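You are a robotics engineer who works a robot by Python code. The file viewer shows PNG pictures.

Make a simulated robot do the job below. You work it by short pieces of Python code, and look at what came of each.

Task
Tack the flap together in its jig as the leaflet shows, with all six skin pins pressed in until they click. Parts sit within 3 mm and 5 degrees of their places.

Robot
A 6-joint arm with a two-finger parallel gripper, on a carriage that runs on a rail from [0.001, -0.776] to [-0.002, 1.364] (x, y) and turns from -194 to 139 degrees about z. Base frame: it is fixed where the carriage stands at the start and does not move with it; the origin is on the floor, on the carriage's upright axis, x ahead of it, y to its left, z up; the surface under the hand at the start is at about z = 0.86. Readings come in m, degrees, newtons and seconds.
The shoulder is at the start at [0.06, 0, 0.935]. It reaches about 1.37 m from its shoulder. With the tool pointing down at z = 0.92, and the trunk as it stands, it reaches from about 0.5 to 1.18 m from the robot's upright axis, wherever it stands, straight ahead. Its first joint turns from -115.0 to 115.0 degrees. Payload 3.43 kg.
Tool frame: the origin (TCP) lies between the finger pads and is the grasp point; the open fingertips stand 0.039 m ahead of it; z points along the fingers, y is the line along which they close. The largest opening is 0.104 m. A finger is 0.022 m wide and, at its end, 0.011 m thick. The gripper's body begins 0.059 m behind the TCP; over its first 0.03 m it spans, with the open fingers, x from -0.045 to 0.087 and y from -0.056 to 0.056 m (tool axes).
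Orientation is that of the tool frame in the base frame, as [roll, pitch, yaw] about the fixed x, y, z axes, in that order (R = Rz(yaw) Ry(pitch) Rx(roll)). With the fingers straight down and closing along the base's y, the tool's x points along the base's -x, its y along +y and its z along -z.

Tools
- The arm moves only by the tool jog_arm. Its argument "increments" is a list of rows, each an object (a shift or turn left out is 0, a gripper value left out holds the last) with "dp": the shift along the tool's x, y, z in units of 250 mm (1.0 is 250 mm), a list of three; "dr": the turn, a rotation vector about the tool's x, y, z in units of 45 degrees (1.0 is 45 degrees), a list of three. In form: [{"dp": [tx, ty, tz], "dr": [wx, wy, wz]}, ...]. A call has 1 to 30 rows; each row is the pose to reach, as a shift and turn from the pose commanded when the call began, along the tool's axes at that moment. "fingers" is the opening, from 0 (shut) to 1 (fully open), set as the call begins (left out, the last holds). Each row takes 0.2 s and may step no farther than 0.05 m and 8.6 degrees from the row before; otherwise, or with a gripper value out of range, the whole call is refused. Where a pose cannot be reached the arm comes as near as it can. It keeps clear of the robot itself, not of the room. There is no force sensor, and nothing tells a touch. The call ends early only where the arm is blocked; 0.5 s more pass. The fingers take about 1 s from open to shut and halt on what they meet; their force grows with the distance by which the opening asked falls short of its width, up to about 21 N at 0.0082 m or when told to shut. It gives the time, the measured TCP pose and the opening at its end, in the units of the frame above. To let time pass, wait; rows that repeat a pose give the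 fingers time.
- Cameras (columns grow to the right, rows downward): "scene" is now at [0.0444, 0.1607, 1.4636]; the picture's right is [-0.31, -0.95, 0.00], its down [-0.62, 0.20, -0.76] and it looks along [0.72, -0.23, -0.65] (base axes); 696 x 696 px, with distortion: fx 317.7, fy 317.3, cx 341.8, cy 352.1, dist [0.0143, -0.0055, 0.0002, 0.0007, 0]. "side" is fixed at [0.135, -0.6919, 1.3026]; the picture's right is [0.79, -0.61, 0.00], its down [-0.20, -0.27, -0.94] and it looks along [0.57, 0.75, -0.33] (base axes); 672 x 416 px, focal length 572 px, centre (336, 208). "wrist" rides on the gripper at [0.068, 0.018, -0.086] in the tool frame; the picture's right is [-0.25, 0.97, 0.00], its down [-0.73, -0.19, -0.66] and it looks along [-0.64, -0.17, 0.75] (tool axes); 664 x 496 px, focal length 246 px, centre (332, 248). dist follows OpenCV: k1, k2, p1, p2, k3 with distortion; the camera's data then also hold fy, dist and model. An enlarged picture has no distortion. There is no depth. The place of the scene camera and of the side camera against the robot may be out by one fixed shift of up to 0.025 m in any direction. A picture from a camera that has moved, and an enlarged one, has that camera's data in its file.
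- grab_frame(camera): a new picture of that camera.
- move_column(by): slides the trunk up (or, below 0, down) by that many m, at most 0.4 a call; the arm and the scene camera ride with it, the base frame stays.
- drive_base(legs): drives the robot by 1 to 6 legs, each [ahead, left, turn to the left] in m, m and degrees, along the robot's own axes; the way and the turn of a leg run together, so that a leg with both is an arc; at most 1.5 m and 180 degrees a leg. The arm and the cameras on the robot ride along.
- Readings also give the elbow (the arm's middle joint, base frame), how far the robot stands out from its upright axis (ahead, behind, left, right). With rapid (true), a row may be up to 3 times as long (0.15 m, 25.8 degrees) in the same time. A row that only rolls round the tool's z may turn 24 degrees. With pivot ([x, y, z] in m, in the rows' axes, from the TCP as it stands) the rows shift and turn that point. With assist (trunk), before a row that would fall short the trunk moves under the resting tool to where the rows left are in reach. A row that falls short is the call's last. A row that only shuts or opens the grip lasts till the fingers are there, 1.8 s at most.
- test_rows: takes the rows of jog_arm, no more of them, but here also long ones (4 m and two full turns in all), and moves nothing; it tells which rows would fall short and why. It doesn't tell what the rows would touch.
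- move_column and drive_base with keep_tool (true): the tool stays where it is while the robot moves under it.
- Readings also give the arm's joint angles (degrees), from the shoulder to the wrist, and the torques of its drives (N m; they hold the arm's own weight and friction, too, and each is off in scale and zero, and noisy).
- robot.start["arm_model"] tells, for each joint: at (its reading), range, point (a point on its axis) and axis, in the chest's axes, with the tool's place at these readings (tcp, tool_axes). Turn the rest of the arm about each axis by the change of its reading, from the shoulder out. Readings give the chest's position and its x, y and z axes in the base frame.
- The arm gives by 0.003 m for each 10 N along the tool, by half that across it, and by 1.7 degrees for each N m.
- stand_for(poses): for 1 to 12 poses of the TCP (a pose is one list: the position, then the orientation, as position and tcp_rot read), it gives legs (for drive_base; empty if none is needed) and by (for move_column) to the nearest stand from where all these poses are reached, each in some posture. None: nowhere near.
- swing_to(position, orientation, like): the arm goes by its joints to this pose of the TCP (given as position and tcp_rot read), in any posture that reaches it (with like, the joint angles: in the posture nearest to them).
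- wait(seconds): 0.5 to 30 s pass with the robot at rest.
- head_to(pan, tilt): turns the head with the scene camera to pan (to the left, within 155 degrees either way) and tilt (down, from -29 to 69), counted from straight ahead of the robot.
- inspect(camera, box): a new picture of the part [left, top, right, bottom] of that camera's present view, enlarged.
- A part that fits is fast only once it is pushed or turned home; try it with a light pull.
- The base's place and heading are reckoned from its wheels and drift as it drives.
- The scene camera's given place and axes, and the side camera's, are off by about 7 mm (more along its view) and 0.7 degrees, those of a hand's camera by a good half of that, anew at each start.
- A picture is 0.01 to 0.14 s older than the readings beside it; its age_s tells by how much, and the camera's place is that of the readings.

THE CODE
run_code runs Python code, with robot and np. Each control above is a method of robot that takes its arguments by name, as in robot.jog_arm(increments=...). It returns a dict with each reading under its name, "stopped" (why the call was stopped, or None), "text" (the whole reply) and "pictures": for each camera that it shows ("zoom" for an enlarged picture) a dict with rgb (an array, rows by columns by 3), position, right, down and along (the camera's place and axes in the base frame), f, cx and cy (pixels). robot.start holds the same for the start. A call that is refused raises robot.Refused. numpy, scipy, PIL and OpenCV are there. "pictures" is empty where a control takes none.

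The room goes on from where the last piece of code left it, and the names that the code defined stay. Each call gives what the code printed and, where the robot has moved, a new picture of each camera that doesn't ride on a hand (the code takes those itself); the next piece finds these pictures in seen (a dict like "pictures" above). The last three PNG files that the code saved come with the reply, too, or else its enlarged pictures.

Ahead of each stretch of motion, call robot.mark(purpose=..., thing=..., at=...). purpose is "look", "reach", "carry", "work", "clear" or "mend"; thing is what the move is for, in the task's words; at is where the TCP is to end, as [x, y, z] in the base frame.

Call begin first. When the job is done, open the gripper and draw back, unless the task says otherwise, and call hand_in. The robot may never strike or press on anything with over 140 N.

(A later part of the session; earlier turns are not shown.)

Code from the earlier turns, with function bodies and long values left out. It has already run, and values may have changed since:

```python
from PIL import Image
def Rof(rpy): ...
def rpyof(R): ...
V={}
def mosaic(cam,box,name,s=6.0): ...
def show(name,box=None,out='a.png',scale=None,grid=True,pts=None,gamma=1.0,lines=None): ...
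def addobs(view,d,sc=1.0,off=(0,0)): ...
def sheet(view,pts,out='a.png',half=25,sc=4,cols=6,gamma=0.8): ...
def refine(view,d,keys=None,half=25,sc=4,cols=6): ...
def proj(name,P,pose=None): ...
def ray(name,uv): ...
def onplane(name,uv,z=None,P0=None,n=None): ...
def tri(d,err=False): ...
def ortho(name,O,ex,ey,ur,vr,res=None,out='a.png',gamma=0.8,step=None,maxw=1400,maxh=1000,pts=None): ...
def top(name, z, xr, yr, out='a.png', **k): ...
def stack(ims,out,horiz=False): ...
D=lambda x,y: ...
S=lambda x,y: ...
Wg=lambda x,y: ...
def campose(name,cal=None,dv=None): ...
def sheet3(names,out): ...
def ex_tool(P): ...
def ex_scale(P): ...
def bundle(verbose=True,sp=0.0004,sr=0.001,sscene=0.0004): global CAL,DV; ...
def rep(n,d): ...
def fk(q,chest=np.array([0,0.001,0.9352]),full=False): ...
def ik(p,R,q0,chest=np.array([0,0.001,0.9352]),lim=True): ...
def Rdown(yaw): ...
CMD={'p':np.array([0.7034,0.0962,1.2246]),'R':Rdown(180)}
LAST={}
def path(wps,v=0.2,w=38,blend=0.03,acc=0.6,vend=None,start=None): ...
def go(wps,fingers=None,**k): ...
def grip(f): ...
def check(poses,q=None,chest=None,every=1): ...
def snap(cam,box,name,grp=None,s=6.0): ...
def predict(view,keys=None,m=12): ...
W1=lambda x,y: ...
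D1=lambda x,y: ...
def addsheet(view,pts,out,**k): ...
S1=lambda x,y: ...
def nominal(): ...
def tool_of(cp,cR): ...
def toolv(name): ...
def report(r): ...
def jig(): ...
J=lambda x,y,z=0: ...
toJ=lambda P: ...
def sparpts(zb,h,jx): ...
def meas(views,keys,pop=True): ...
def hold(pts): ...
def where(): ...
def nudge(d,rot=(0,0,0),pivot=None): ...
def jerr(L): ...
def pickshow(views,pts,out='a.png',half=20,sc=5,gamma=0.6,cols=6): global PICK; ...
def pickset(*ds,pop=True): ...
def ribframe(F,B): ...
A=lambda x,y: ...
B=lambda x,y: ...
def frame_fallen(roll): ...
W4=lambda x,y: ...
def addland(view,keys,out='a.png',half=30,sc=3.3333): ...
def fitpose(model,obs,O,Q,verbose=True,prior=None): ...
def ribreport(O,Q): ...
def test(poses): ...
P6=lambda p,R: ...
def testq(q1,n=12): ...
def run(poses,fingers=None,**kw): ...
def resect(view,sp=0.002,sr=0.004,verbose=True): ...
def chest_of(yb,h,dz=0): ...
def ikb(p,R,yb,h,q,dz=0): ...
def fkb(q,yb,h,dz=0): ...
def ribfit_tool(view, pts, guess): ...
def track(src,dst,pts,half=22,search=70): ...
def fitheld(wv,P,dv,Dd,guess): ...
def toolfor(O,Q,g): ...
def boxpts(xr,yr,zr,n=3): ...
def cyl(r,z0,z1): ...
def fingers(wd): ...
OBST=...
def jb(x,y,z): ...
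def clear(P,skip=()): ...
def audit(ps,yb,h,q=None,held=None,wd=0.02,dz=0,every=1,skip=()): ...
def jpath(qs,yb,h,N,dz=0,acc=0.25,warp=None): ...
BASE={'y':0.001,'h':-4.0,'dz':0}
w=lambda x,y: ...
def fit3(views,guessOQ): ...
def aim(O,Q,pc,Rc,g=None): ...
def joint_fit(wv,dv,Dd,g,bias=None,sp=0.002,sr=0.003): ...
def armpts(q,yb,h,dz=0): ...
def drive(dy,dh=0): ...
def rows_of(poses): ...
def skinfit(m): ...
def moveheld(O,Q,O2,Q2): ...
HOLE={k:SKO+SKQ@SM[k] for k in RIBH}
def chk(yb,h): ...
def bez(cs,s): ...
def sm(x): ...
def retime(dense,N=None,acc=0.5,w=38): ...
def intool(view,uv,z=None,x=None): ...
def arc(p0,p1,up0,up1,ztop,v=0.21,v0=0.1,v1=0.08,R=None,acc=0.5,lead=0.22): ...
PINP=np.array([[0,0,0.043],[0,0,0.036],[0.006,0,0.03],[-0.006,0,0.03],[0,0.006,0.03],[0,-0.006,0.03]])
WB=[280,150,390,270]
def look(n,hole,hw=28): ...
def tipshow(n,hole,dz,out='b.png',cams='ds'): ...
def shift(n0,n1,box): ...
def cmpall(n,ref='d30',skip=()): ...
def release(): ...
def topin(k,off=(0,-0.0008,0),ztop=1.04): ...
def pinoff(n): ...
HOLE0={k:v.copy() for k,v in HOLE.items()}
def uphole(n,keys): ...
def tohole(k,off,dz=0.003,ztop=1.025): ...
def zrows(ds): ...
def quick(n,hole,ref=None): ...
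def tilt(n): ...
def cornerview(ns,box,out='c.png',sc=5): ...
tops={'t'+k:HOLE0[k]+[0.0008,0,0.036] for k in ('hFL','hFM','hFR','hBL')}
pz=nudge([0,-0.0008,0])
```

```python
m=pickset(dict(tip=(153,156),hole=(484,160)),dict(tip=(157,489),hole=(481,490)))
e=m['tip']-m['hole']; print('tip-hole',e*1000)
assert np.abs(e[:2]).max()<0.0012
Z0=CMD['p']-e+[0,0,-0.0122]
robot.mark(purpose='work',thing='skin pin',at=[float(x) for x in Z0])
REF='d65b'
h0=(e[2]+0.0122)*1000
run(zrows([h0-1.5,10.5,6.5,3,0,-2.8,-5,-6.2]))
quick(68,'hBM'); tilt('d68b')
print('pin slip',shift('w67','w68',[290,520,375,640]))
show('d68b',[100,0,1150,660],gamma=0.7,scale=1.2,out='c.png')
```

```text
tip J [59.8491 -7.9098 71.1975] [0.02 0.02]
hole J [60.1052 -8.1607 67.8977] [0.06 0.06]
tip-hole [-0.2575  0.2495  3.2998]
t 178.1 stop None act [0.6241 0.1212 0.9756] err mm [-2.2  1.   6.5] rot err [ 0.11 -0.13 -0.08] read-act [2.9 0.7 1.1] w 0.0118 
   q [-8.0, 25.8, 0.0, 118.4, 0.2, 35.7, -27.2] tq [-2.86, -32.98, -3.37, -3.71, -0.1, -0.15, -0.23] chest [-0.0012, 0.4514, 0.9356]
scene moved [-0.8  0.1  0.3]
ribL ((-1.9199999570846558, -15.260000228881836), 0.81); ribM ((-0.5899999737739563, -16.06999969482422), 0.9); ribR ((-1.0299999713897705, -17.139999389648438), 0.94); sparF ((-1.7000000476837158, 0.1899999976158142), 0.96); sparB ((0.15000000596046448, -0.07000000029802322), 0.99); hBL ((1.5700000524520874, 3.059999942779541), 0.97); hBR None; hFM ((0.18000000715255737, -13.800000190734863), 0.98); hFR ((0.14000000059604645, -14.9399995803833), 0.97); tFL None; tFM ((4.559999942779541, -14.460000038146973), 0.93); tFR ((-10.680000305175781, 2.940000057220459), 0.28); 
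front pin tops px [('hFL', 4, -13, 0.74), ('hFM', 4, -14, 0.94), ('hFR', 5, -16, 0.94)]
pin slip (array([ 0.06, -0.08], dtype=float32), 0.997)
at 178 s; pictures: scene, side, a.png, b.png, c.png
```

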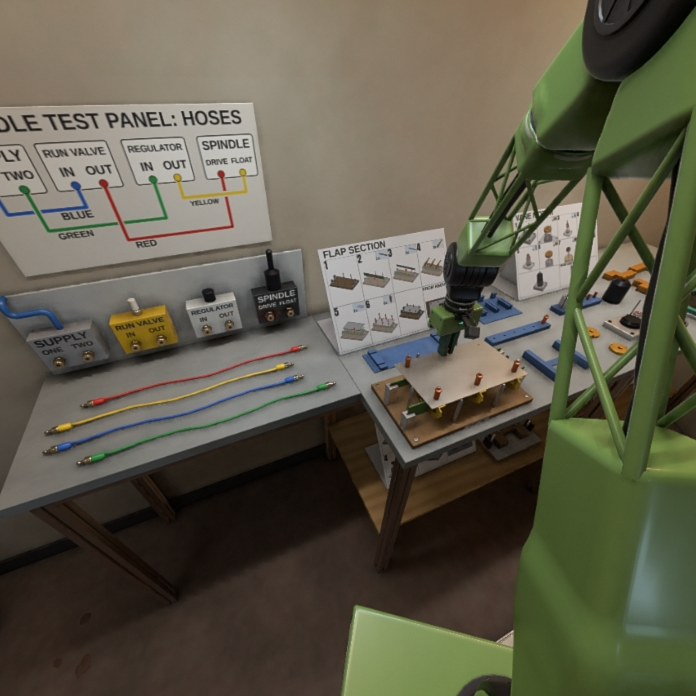

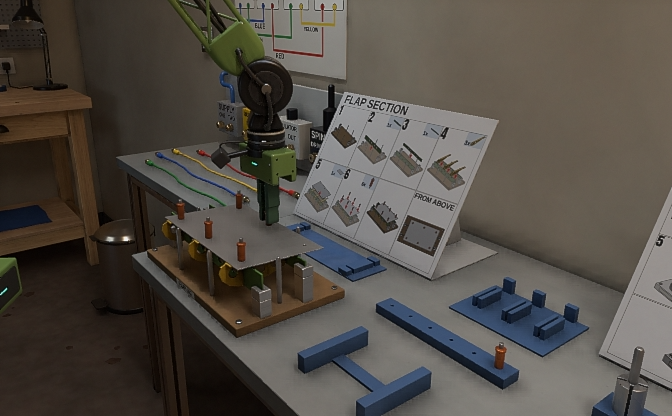

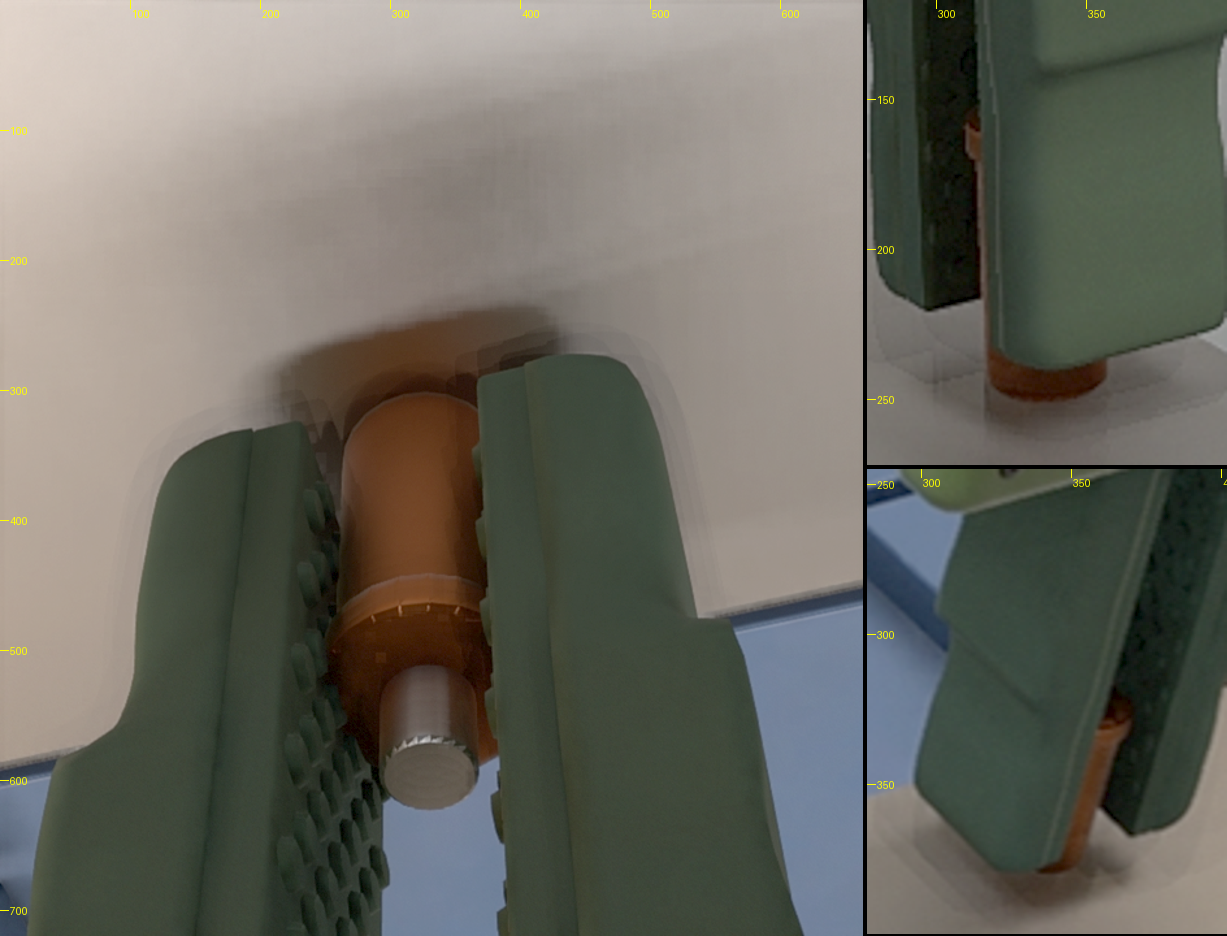

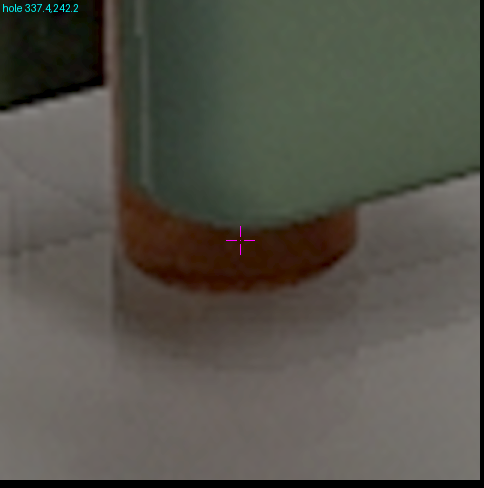

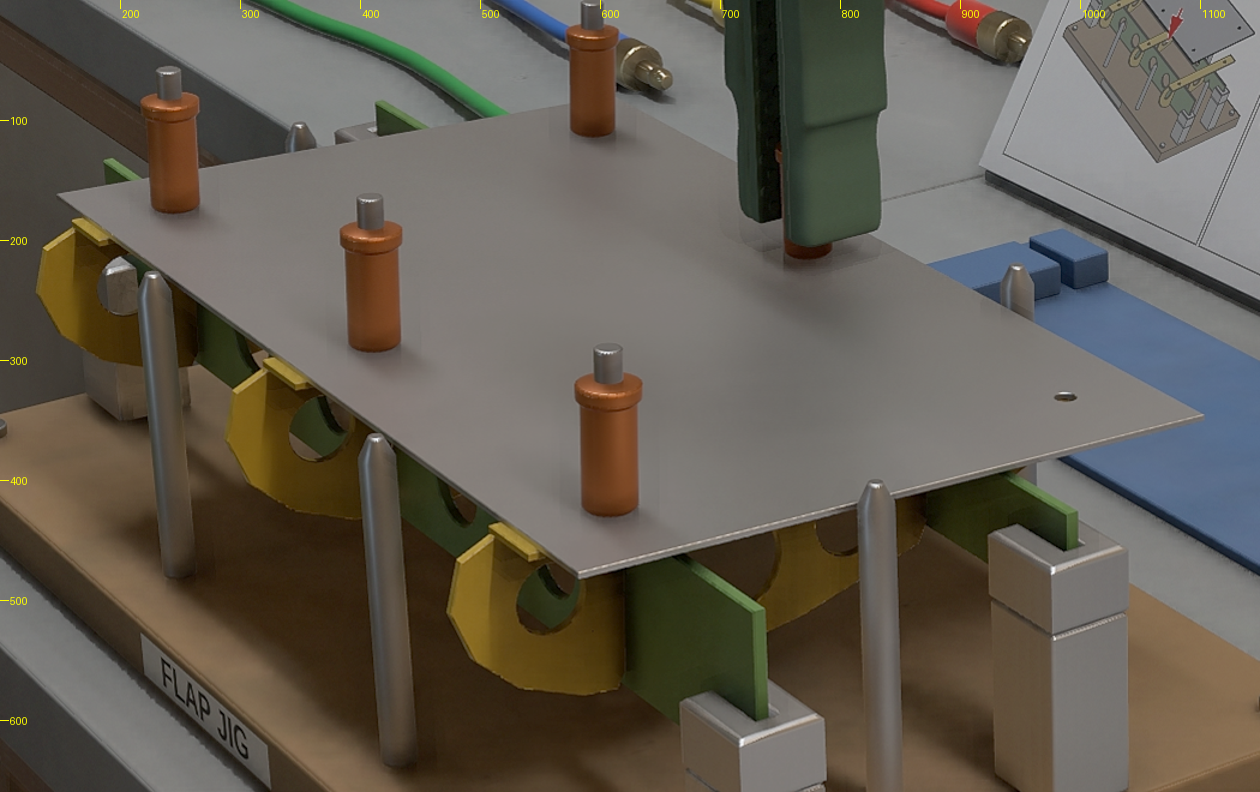

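```python
run(zrows([-3.5,-0.5,1.7,2.6]))
quick(69,'hBM'); tilt('d69b')
print('pin slip',shift('w68','w69',[290,520,375,640]),'side finger',shift('d68','d69',[315,205,395,242]))
show('d69b',[100,0,1150,660],gamma=0.7,scale=1.2,out='c.png')
```

```text
t 179.4 stop None act [0.6256 0.1207 0.9774] err mm [-0.7  0.5 -0.5] rot err [ 0.14  0.08 -0.03] read-act [0.5 1.8 0.2] w 0.0118 
   q [-7.9, 25.7, 0.0, 118.2, 0.2, 36.3, -27.2] tq [-3.35, -47.19, -4.09, -10.51, -0.32, -0.64, -0.25] chest [-0.0008, 0.4512, 0.9354]
scene moved [-0.1 -0.2  0. ]
ribL ((-0.25, 0.7799999713897705), 0.97); ribM ((0.05999999865889549, 0.7599999904632568), 0.98); ribR ((-0.05000000074505806, 0.5799999833106995), 0.99); sparF ((0.2800000011920929, 0.10999999940395355), 0.98); sparB ((-0.14000000059604645, -0.07000000029802322), 0.99); hBL ((-0.20000000298023224, -1.5299999713897705), 0.98); hBR ((-0.47999998927116394, -2.309999942779541), 0.83); hFM ((-1.100000023841858, -0.3799999952316284), 0.96); hFR ((-1.059999942779541, -0.15000000596046448), 0.97); tFL ((-1.0299999713897705, 0.38999998569488525), 0.97); tFM ((-1.5, 0.2800000011920929), 0.94); tFR ((-1.149999976158142, 0.5199999809265137), 0.97); 
front pin tops px [('hFL', -1, 0, 0.96), ('hFM', -1, 0, 0.97), ('hFR', -1, 0, 0.95)]
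pin slip (array([-0.01, -0.11], dtype=float32), 0.998) side finger (array([ 0.62, -5.94], dtype=float32), 0.989)
at 179 s; pictures: scene, side, a.png, b.png, c.png
```

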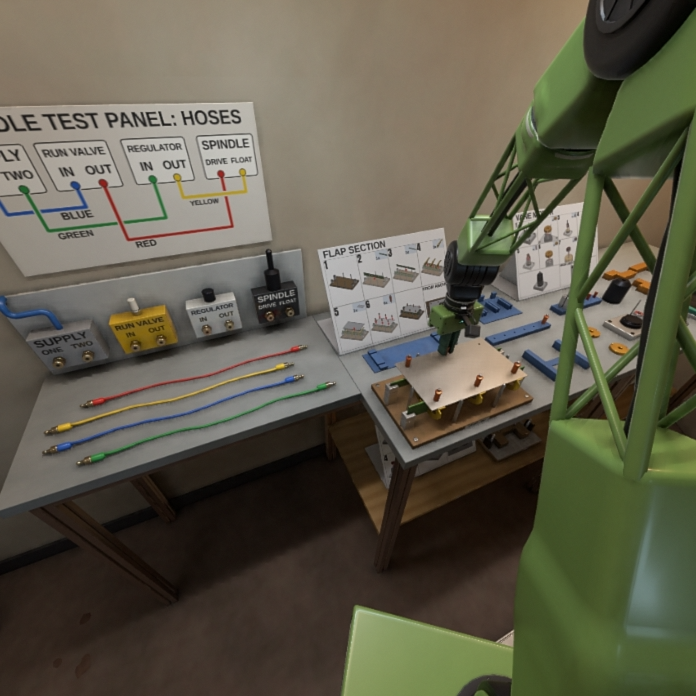

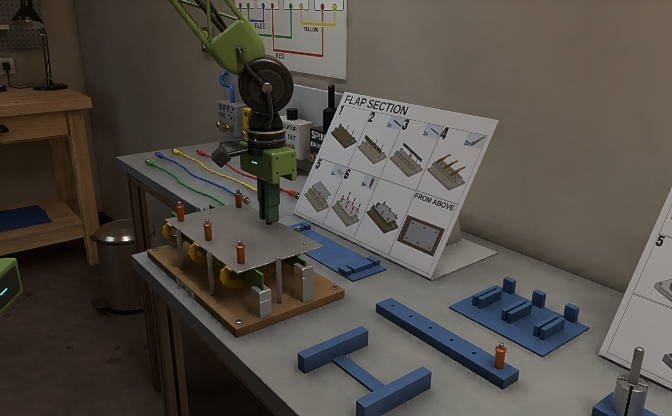

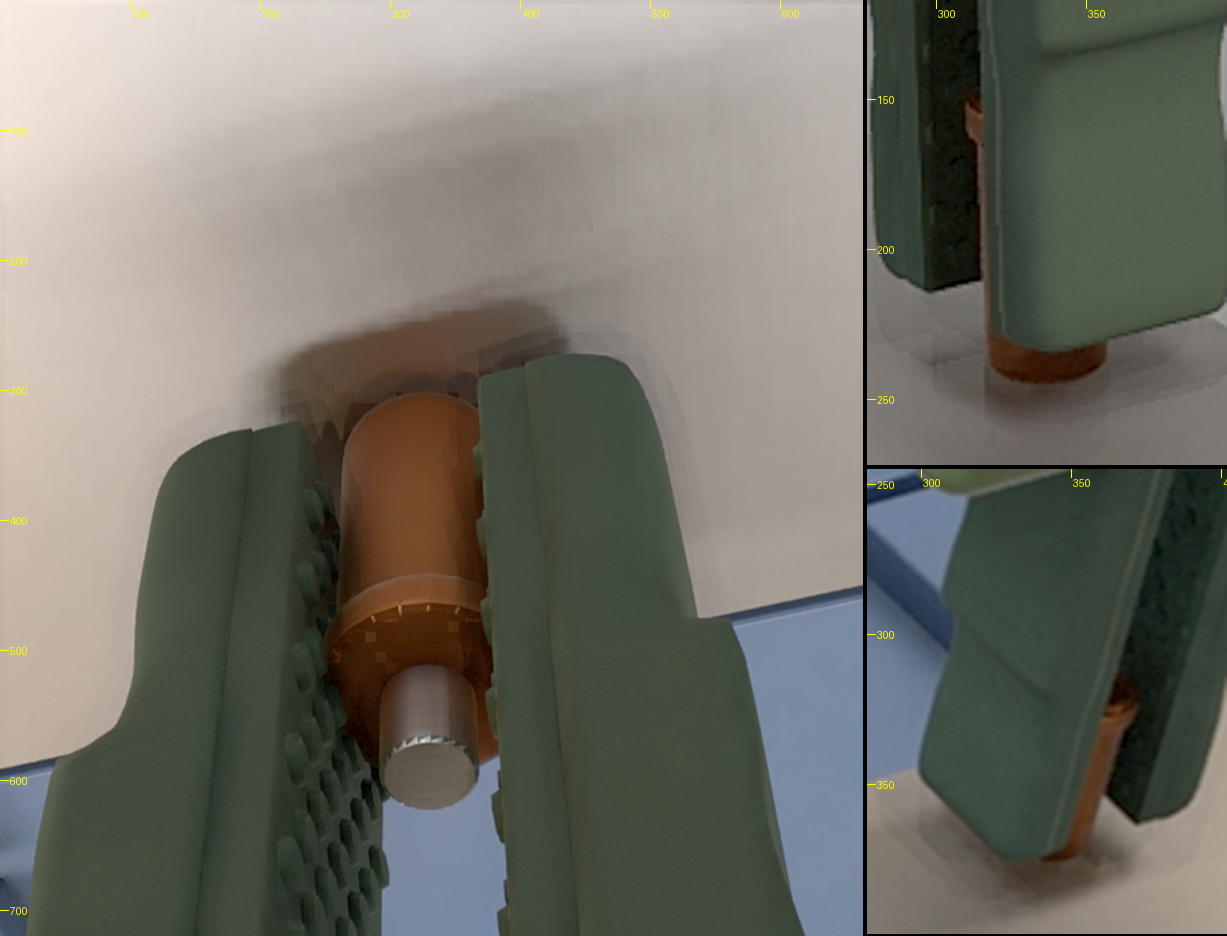

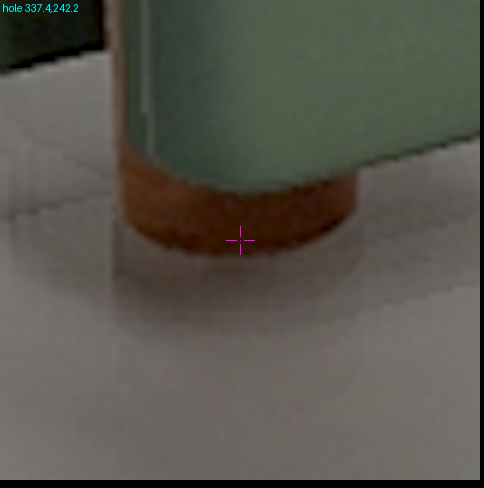

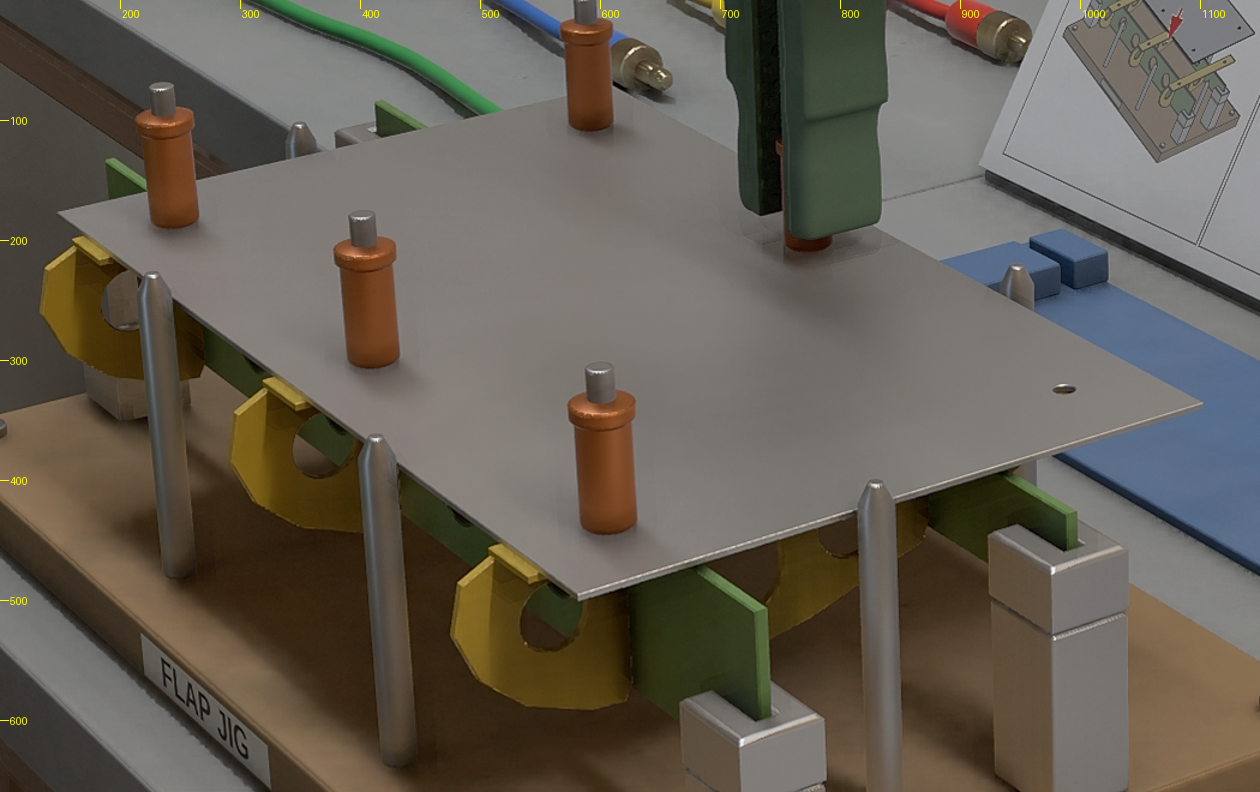

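```python
run(zrows([1.4,0.7]))
release()
OBST['pinBM']=((0.616,0.631),(0.113,0.127),(0.947,0.9835))
run(topin('pin6',off=(0,-0.0010,0),ztop=1.04))
pinoff(70)
print('vs pin2 open',shift('w41','w70',[290,520,380,630]))
snap('side',[140,180,340,300],'d70x'); snap('side',[140,190,340,300],'d70b'); cmpall('d70b',ref='d65b',skip=('hBM',))
uphole('d70b',['hBR'])
show('d70x',[100,0,1150,720],gamma=0.7,scale=1.2,out='b.png')
snap('scene',[360,290,560,455],'s70'); V['s70'].update(position=V['s31']['position'].copy(),R=V['s31']['R'].copy(),grp='s31')
tops={'t'+k:HOLE0[k]+[0.0008,0,0.036] for k in ('hFL','hFM','hFR','hBL','hBM')}; tops.update({k:HOLE[k] for k in ('hBR',)})
pickshow(['d70x','s70'],tops,half=16,sc=6,out='c.png')
```

```text
t 180.0 stop None act [0.6247 0.1215 0.9779] err mm [-1.5  1.4  1.9] rot err [0.08 0.05 0.06] read-act [ 1.3  1.1 -0.8] w 0.0118 
   q [-7.9, 25.7, 0.0, 118.4, 0.2, 36.0, -27.3] tq [-2.02, -44.69, -2.36, -9.3, -0.17, 0.04, -0.34] chest [-0.0008, 0.4512, 0.9355]
t 180.5 stop None act [0.6247 0.1215 0.978 ] err mm [-1.6  1.3  2. ] rot err [0.07 0.04 0.06] read-act [ 1.3  1.  -0.8] w 0.0256 
   q [-7.9, 25.7, 0.0, 118.4, 0.2, 36.0, -27.3] tq [-2.49, -43.52, -3.03, -10.08, -0.34, 0.04, -0.22] chest [-0.0008, 0.4512, 0.9355]
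t 184.9 stop None act [ 0.6907 -0.3311  0.9048] err mm [-0.9  0.6 -1. ] rot err [ 0.1  -0.06  0.  ] read-act [-1.2  0.2  0.3] w 0.0256 
   q [14.3, 51.9, 0.0, 70.1, 0.2, 58.1, -49.4] tq [-2.62, -73.78, -2.05, -12.3, 0.05, -0.13, -0.26] chest [-0.0008, 0.4511, 0.9355]
vs pin2 open (array([6.98, 3.85], dtype=float32), 0.944)
ribL ((-0.4399999976158142, 0.20000000298023224), 0.99); ribM ((-0.3100000023841858, 0.07999999821186066), 1.0); ribR ((-0.20000000298023224, 0.019999999552965164), 1.0); sparF ((0.17000000178813934, 0.07999999821186066), 1.0); sparB ((0.14000000059604645, 0.07999999821186066), 1.0); cFR ((-0.05999999865889549, -0.05999999865889549), 1.0); cBR ((-0.23000000417232513, -0.25999999046325684), 0.96); hBL ((-0.8500000238418579, -0.029999999329447746), 1.0); hBR ((-0.4000000059604645, -0.25), 0.91); hFM ((-0.6200000047683716, -0.27000001072883606), 0.99); hFR ((-0.2199999988079071, -0.0), 0.99); sparFL ((-0.33000001311302185, 0.0), 0.99); sparBL ((-0.10999999940395355, -0.05999999865889549), 1.0); tFL ((-0.4699999988079071, 0.10000000149011612), 0.98); tFM ((-0.75, -0.03999999910593033), 1.0); tFR ((-0.30000001192092896, 0.07999999821186066), 0.98); 
hBR [0.99 0.33 0.  ] 0.88
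at 185 s; pictures: scene, side, a.png, b.png, c.png
```

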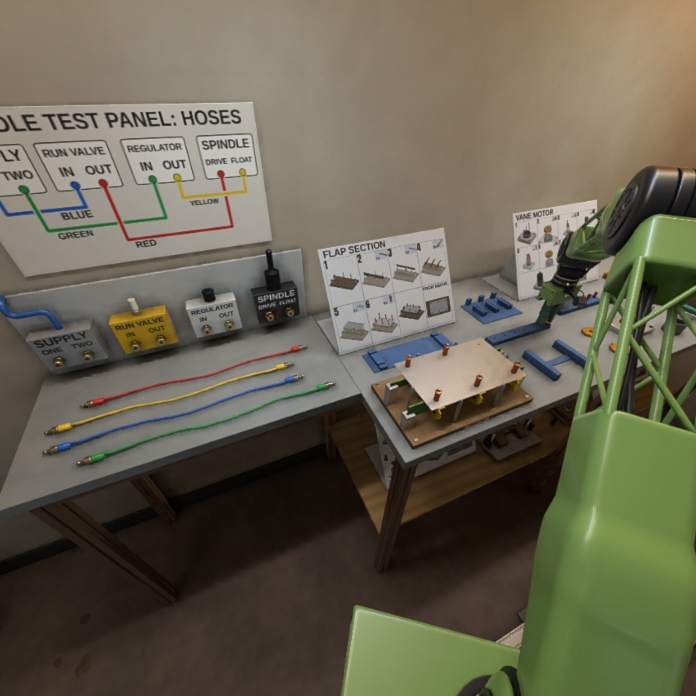

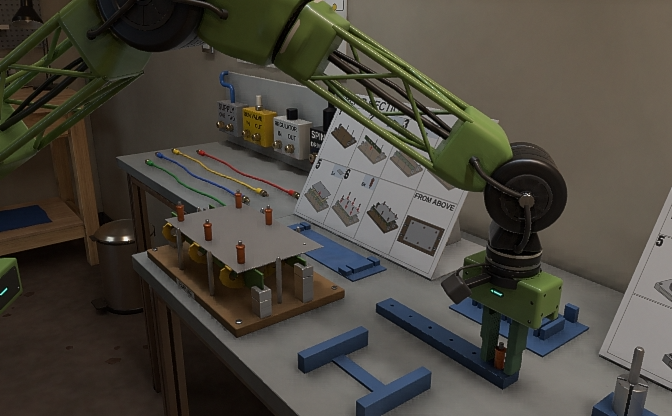

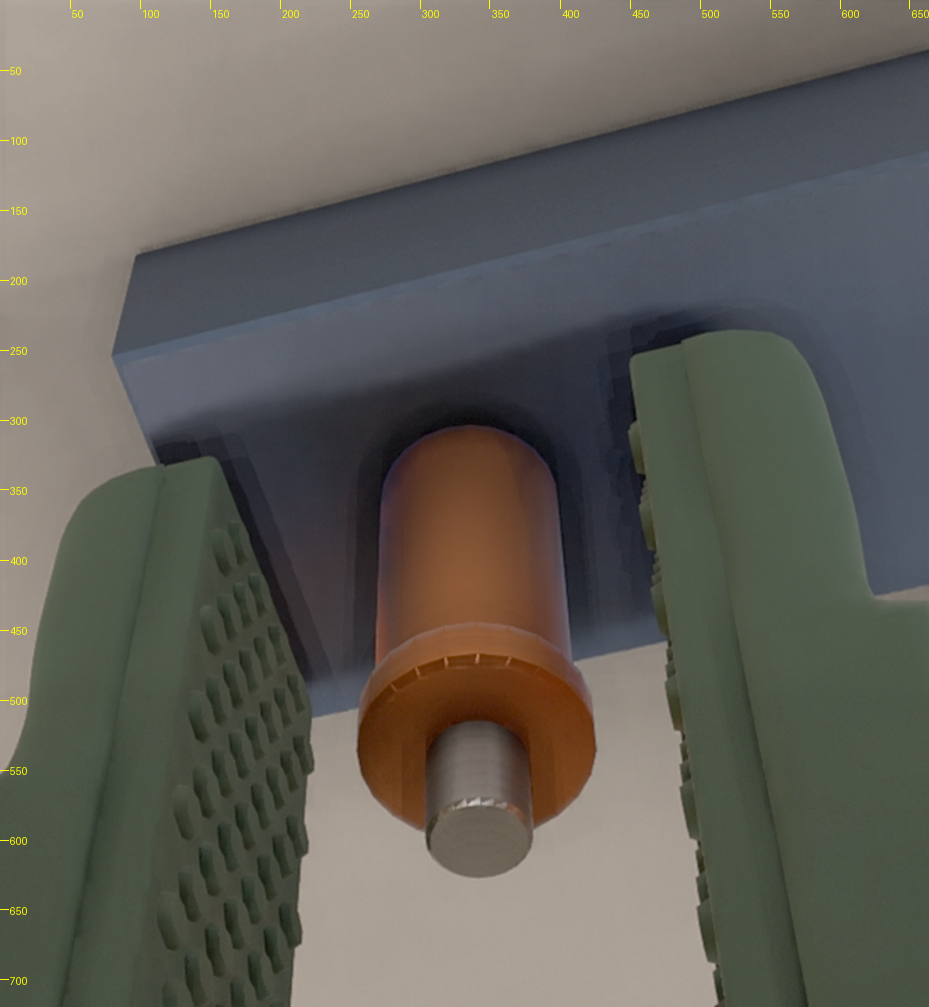

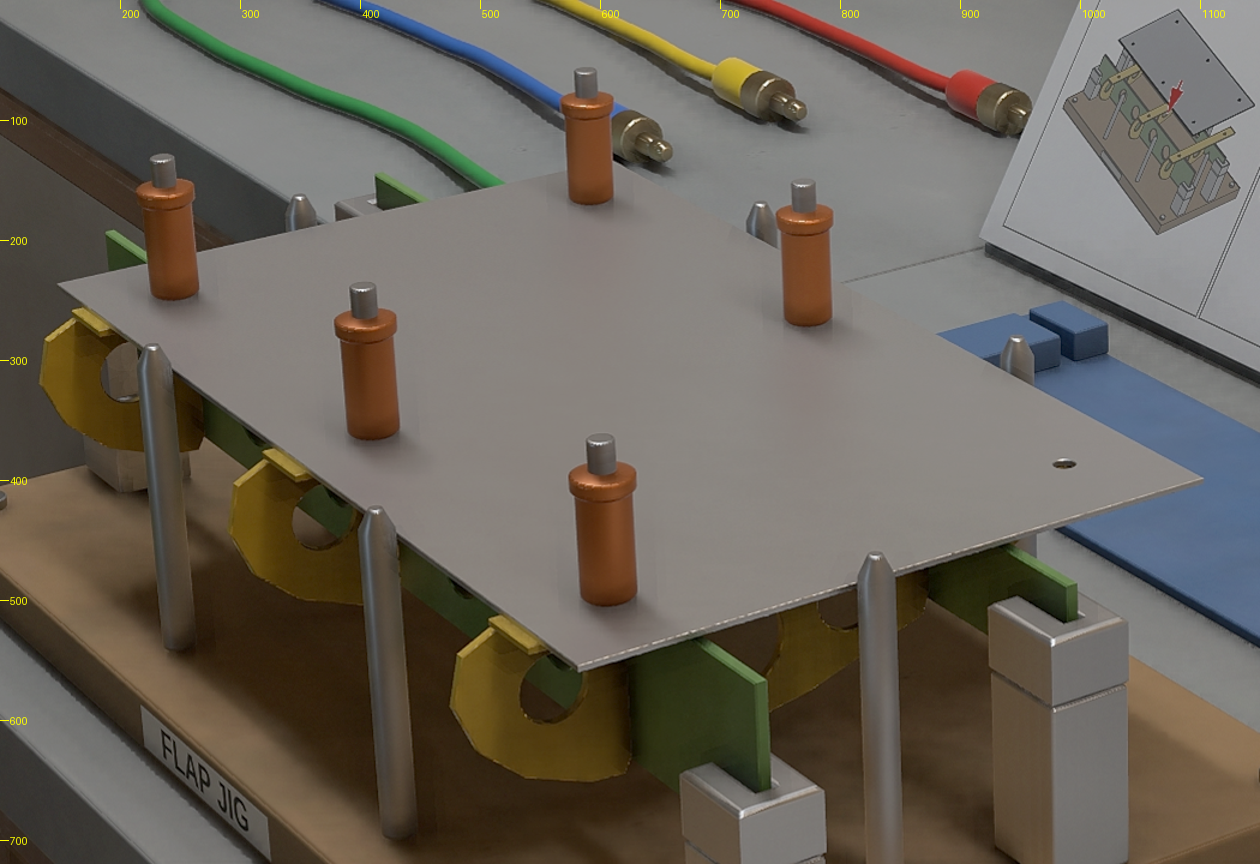

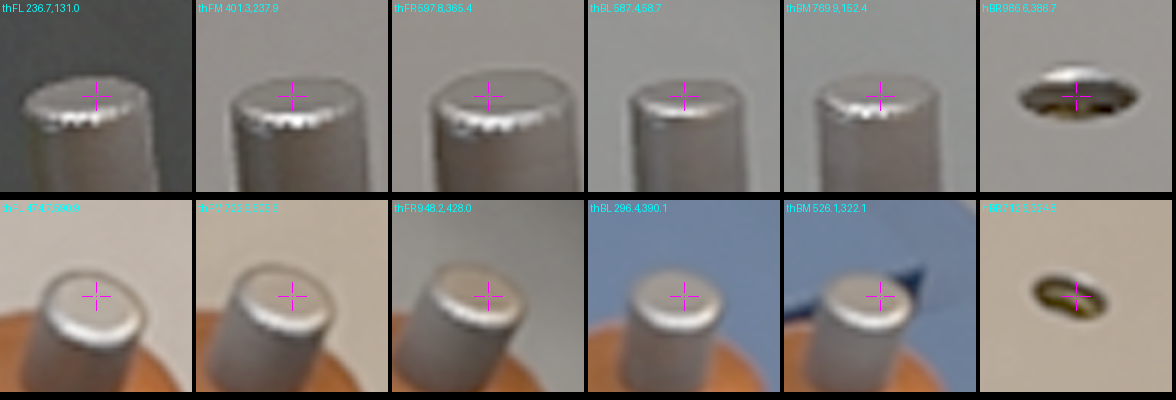

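```python
grip(0.0)
snap('wrist',WB,'w71'); print('vs pin2 in hand',shift('w43','w71',[290,520,375,640]))
if abs(LAST['gripper_width']-0.012)<0.0015:
    ps=tohole('hBR',[0.0015,-0.0004,0],dz=0.0025,ztop=1.015)
    audit(ps,BASE['y'],BASE['h'],held=PINP,wd=0.012,skip=('pins',),every=2)
    run(ps)
    look(72,'hBR'); tipshow(72,'hBR',0.003)
```

```text
t 185.6 stop None act [ 0.691  -0.3303  0.9055] err mm [-0.7  1.4 -0.3] rot err [ 0.09 -0.11 -0.05] read-act [1.1 0.1 0.9] w 0.012 
   q [14.2, 51.8, 0.0, 70.2, 0.2, 58.1, -49.3] tq [-3.46, -71.96, -3.15, -12.88, -0.04, -0.21, -0.55] chest [-0.0008, 0.4512, 0.9355]
vs pin2 in hand (array([-0.63, -0.71], dtype=float32), 0.895)
0 [ 0.692 -0.332  0.91 ] [ 14.  52.  70.   0.  58. -49.] st  0  | body    99 rack     fing    28 bench    arm   190 rack     held     6 bench   
2 [ 0.692 -0.331  0.942] [ 14.  50.  69.   0.  61. -49.] st  2  | body   127 rack     fing    60 bench    arm   208 leaflet2 held    38 bench   
4 [ 0.686 -0.302  0.996] [ 13.  46.  71.   0.  63. -48.] st  3  | body   178 rack     fing   114 bench    arm   229 leaflet  held    93 bench   
6 [ 0.671 -0.223  1.015] [ 11.  40.  82.   0.  58. -46.] st  6  | body   190 forkB-1  fing   133 bench    arm   252 leaflet  held   112 bench   
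8 [ 0.655 -0.14   1.015] [  8.  35.  93.   0.  52. -43.] st  5  | body   143 sparB    fing   107 forkB-1  arm   249 skin     held   112 bench   
10 [ 0.639 -0.058  1.014] [  4.  30. 102.   0.  47. -39.] st  5  | body   111 pinFR    fing    52 skin     arm   231 pinFR    held    48 skin    
12 [0.627 0.007 1.002] [  0.  28. 110.   0.  43. -35.] st  3  | body    92 pinBM    fing    33 skin     arm   195 pinBM    held    12 skin    
14 [0.626 0.01  0.991] [  0.  28. 110.   0.  41. -35.] st  0  | body    81 pinBM    fing    22 skin     arm   183 pinBM    held     0 skin    
t 189.1 stop None act [0.6247 0.0113 0.9921] err mm [-1.3  1.1  1.3] rot err [ 0.16 -0.18 -0.04] read-act [ 1.4 -0.3 -0.2] w 0.012 
   q [0.0, 28.2, 0.0, 110.5, 0.2, 41.4, -35.2] tq [-3.55, -46.52, -2.51, -10.4, -0.07, -0.08, -0.3] chest [-0.0009, 0.4512, 0.9355]
scene moved [-0.3 -0.1  0.1]
at 189 s; pictures: scene, side, a.png, b.png
```

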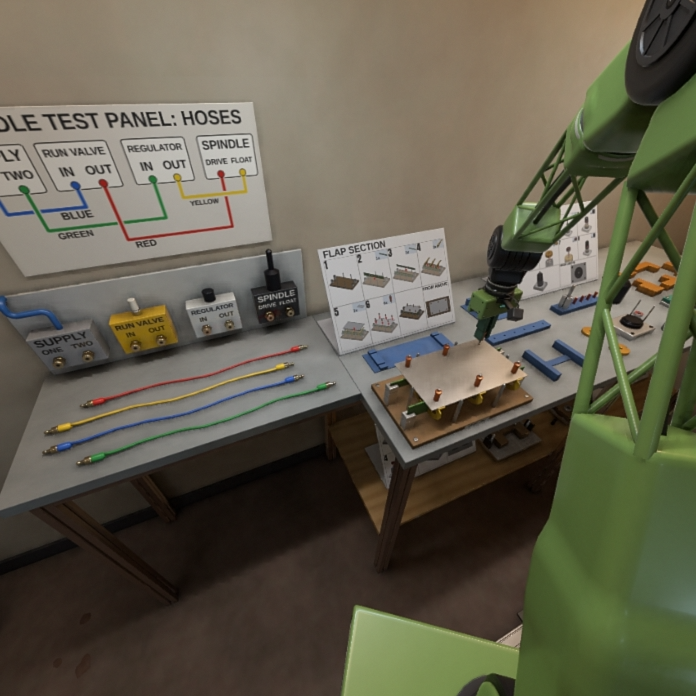

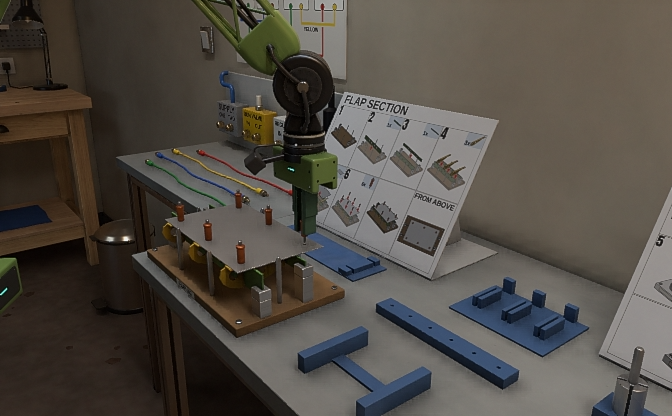

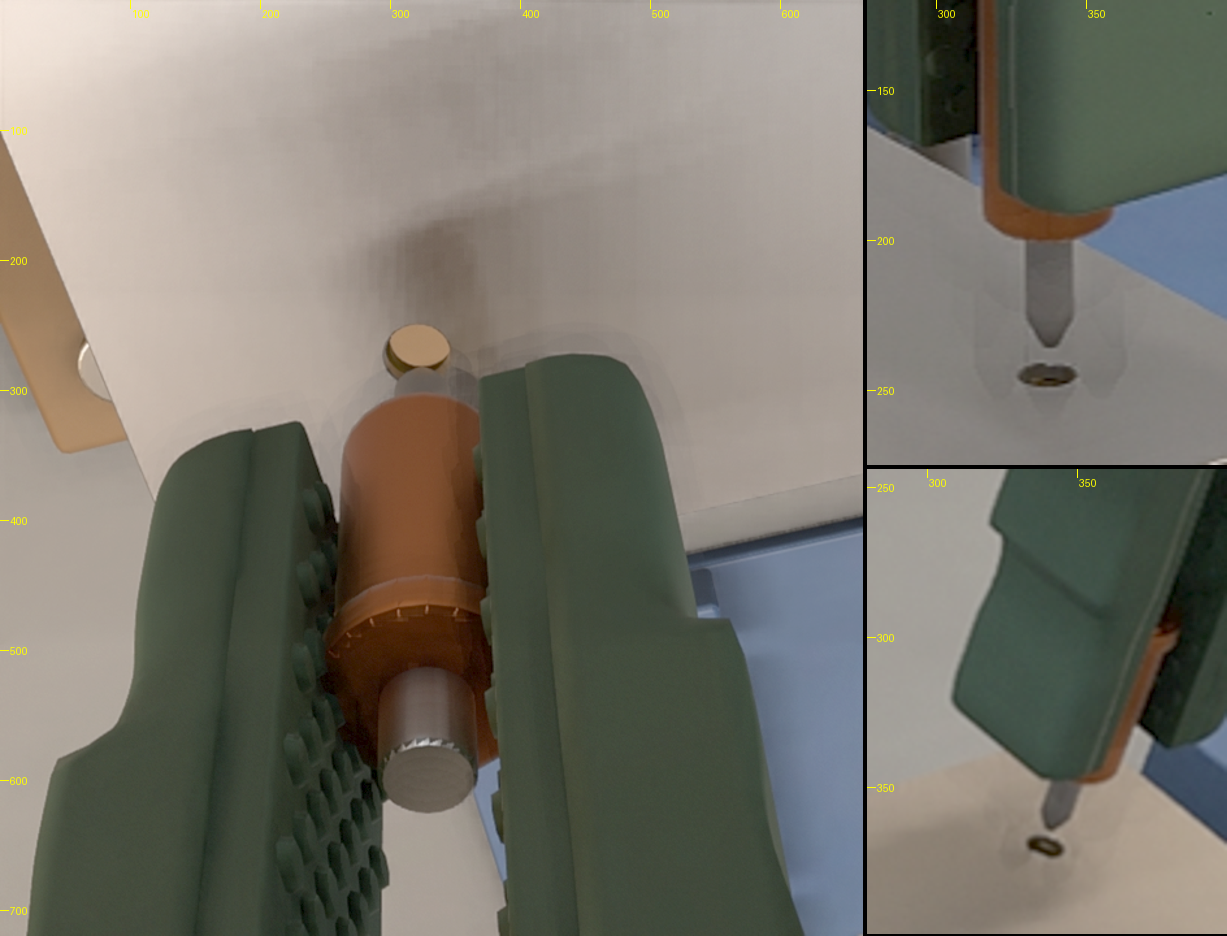

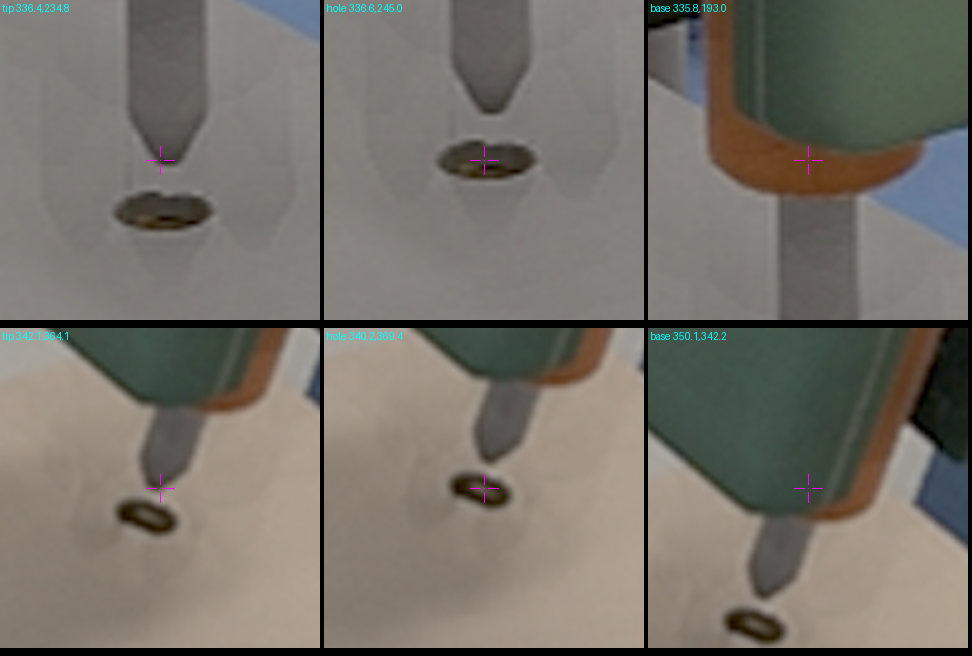

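```python
m=pickset(dict(tip=(168,161),hole=(487,159)),dict(tip=(157,486),hole=(480,490)))
e=m['tip']-m['hole']; print('tip-hole',e*1000)
assert np.abs(e[:2]).max()<0.0012
Z0=CMD['p']-e+[0,0.0002,-0.0122]
robot.mark(purpose='work',thing='skin pin',at=[float(x) for x in Z0])
REF='d70b'
h0=(e[2]+0.0122)*1000
run(zrows([h0-1.5,10.5,6.5,3,0,-2.8,-5.2,-6.5]))
quick(73,'hBR'); tilt('d73b')
print('pin slip',shift('w72','w73',[290,520,375,640]))
show('d73b',[100,0,1150,660],gamma=0.7,scale=1.2,out='c.png')
```

```text
tip J [  60.1472 -118.4905   70.8762] [0. 0.]
hole J [  59.9401 -118.1801   67.8327] [0.13 0.13]
tip-hole [ 0.2089 -0.3092  3.0435]
t 190.8 stop None act [0.6255 0.0111 0.9756] err mm [-0.3  0.5  6.5] rot err [ 0.07 -0.1   0.04] read-act [ 0.9  1.3 -0.3] w 0.012 
   q [0.0, 29.2, 0.0, 111.3, 0.2, 39.5, -35.2] tq [-3.04, -38.32, -3.38, -4.1, -0.22, 0.04, -0.33] chest [-0.0011, 0.4514, 0.9356]
scene moved [-0.6  0.2  0.2]
ribL ((-1.1699999570846558, -13.25), 0.82); ribM ((-0.41999998688697815, -14.1899995803833), 0.91); ribR ((-1.0700000524520874, -14.760000228881836), 0.95); sparF ((-1.7100000381469727, 0.07000000029802322), 0.96); sparB ((0.3100000023841858, -0.03999999910593033), 0.98); hBL ((1.6799999475479126, 2.509999990463257), 0.99); hBM ((2.200000047683716, 2.9600000381469727), 0.97); hFM ((0.5899999737739563, -11.850000381469727), 0.99); hFR ((-0.23000000417232513, -13.079999923706055), 0.95); tFL None; tFM ((4.46999979019165, -12.65999984741211), 0.94); tFR ((4.380000114440918, -13.539999961853027), 0.96); 
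front pin tops px [('hFL', 4, -11, 0.73), ('hFM', 4, -13, 0.95), ('hFR', 4, -14, 0.95)]
pin slip (array([-0.02,  0.09], dtype=float32), 0.992)
at 191 s; pictures: scene, side, a.png, b.png, c.png
```

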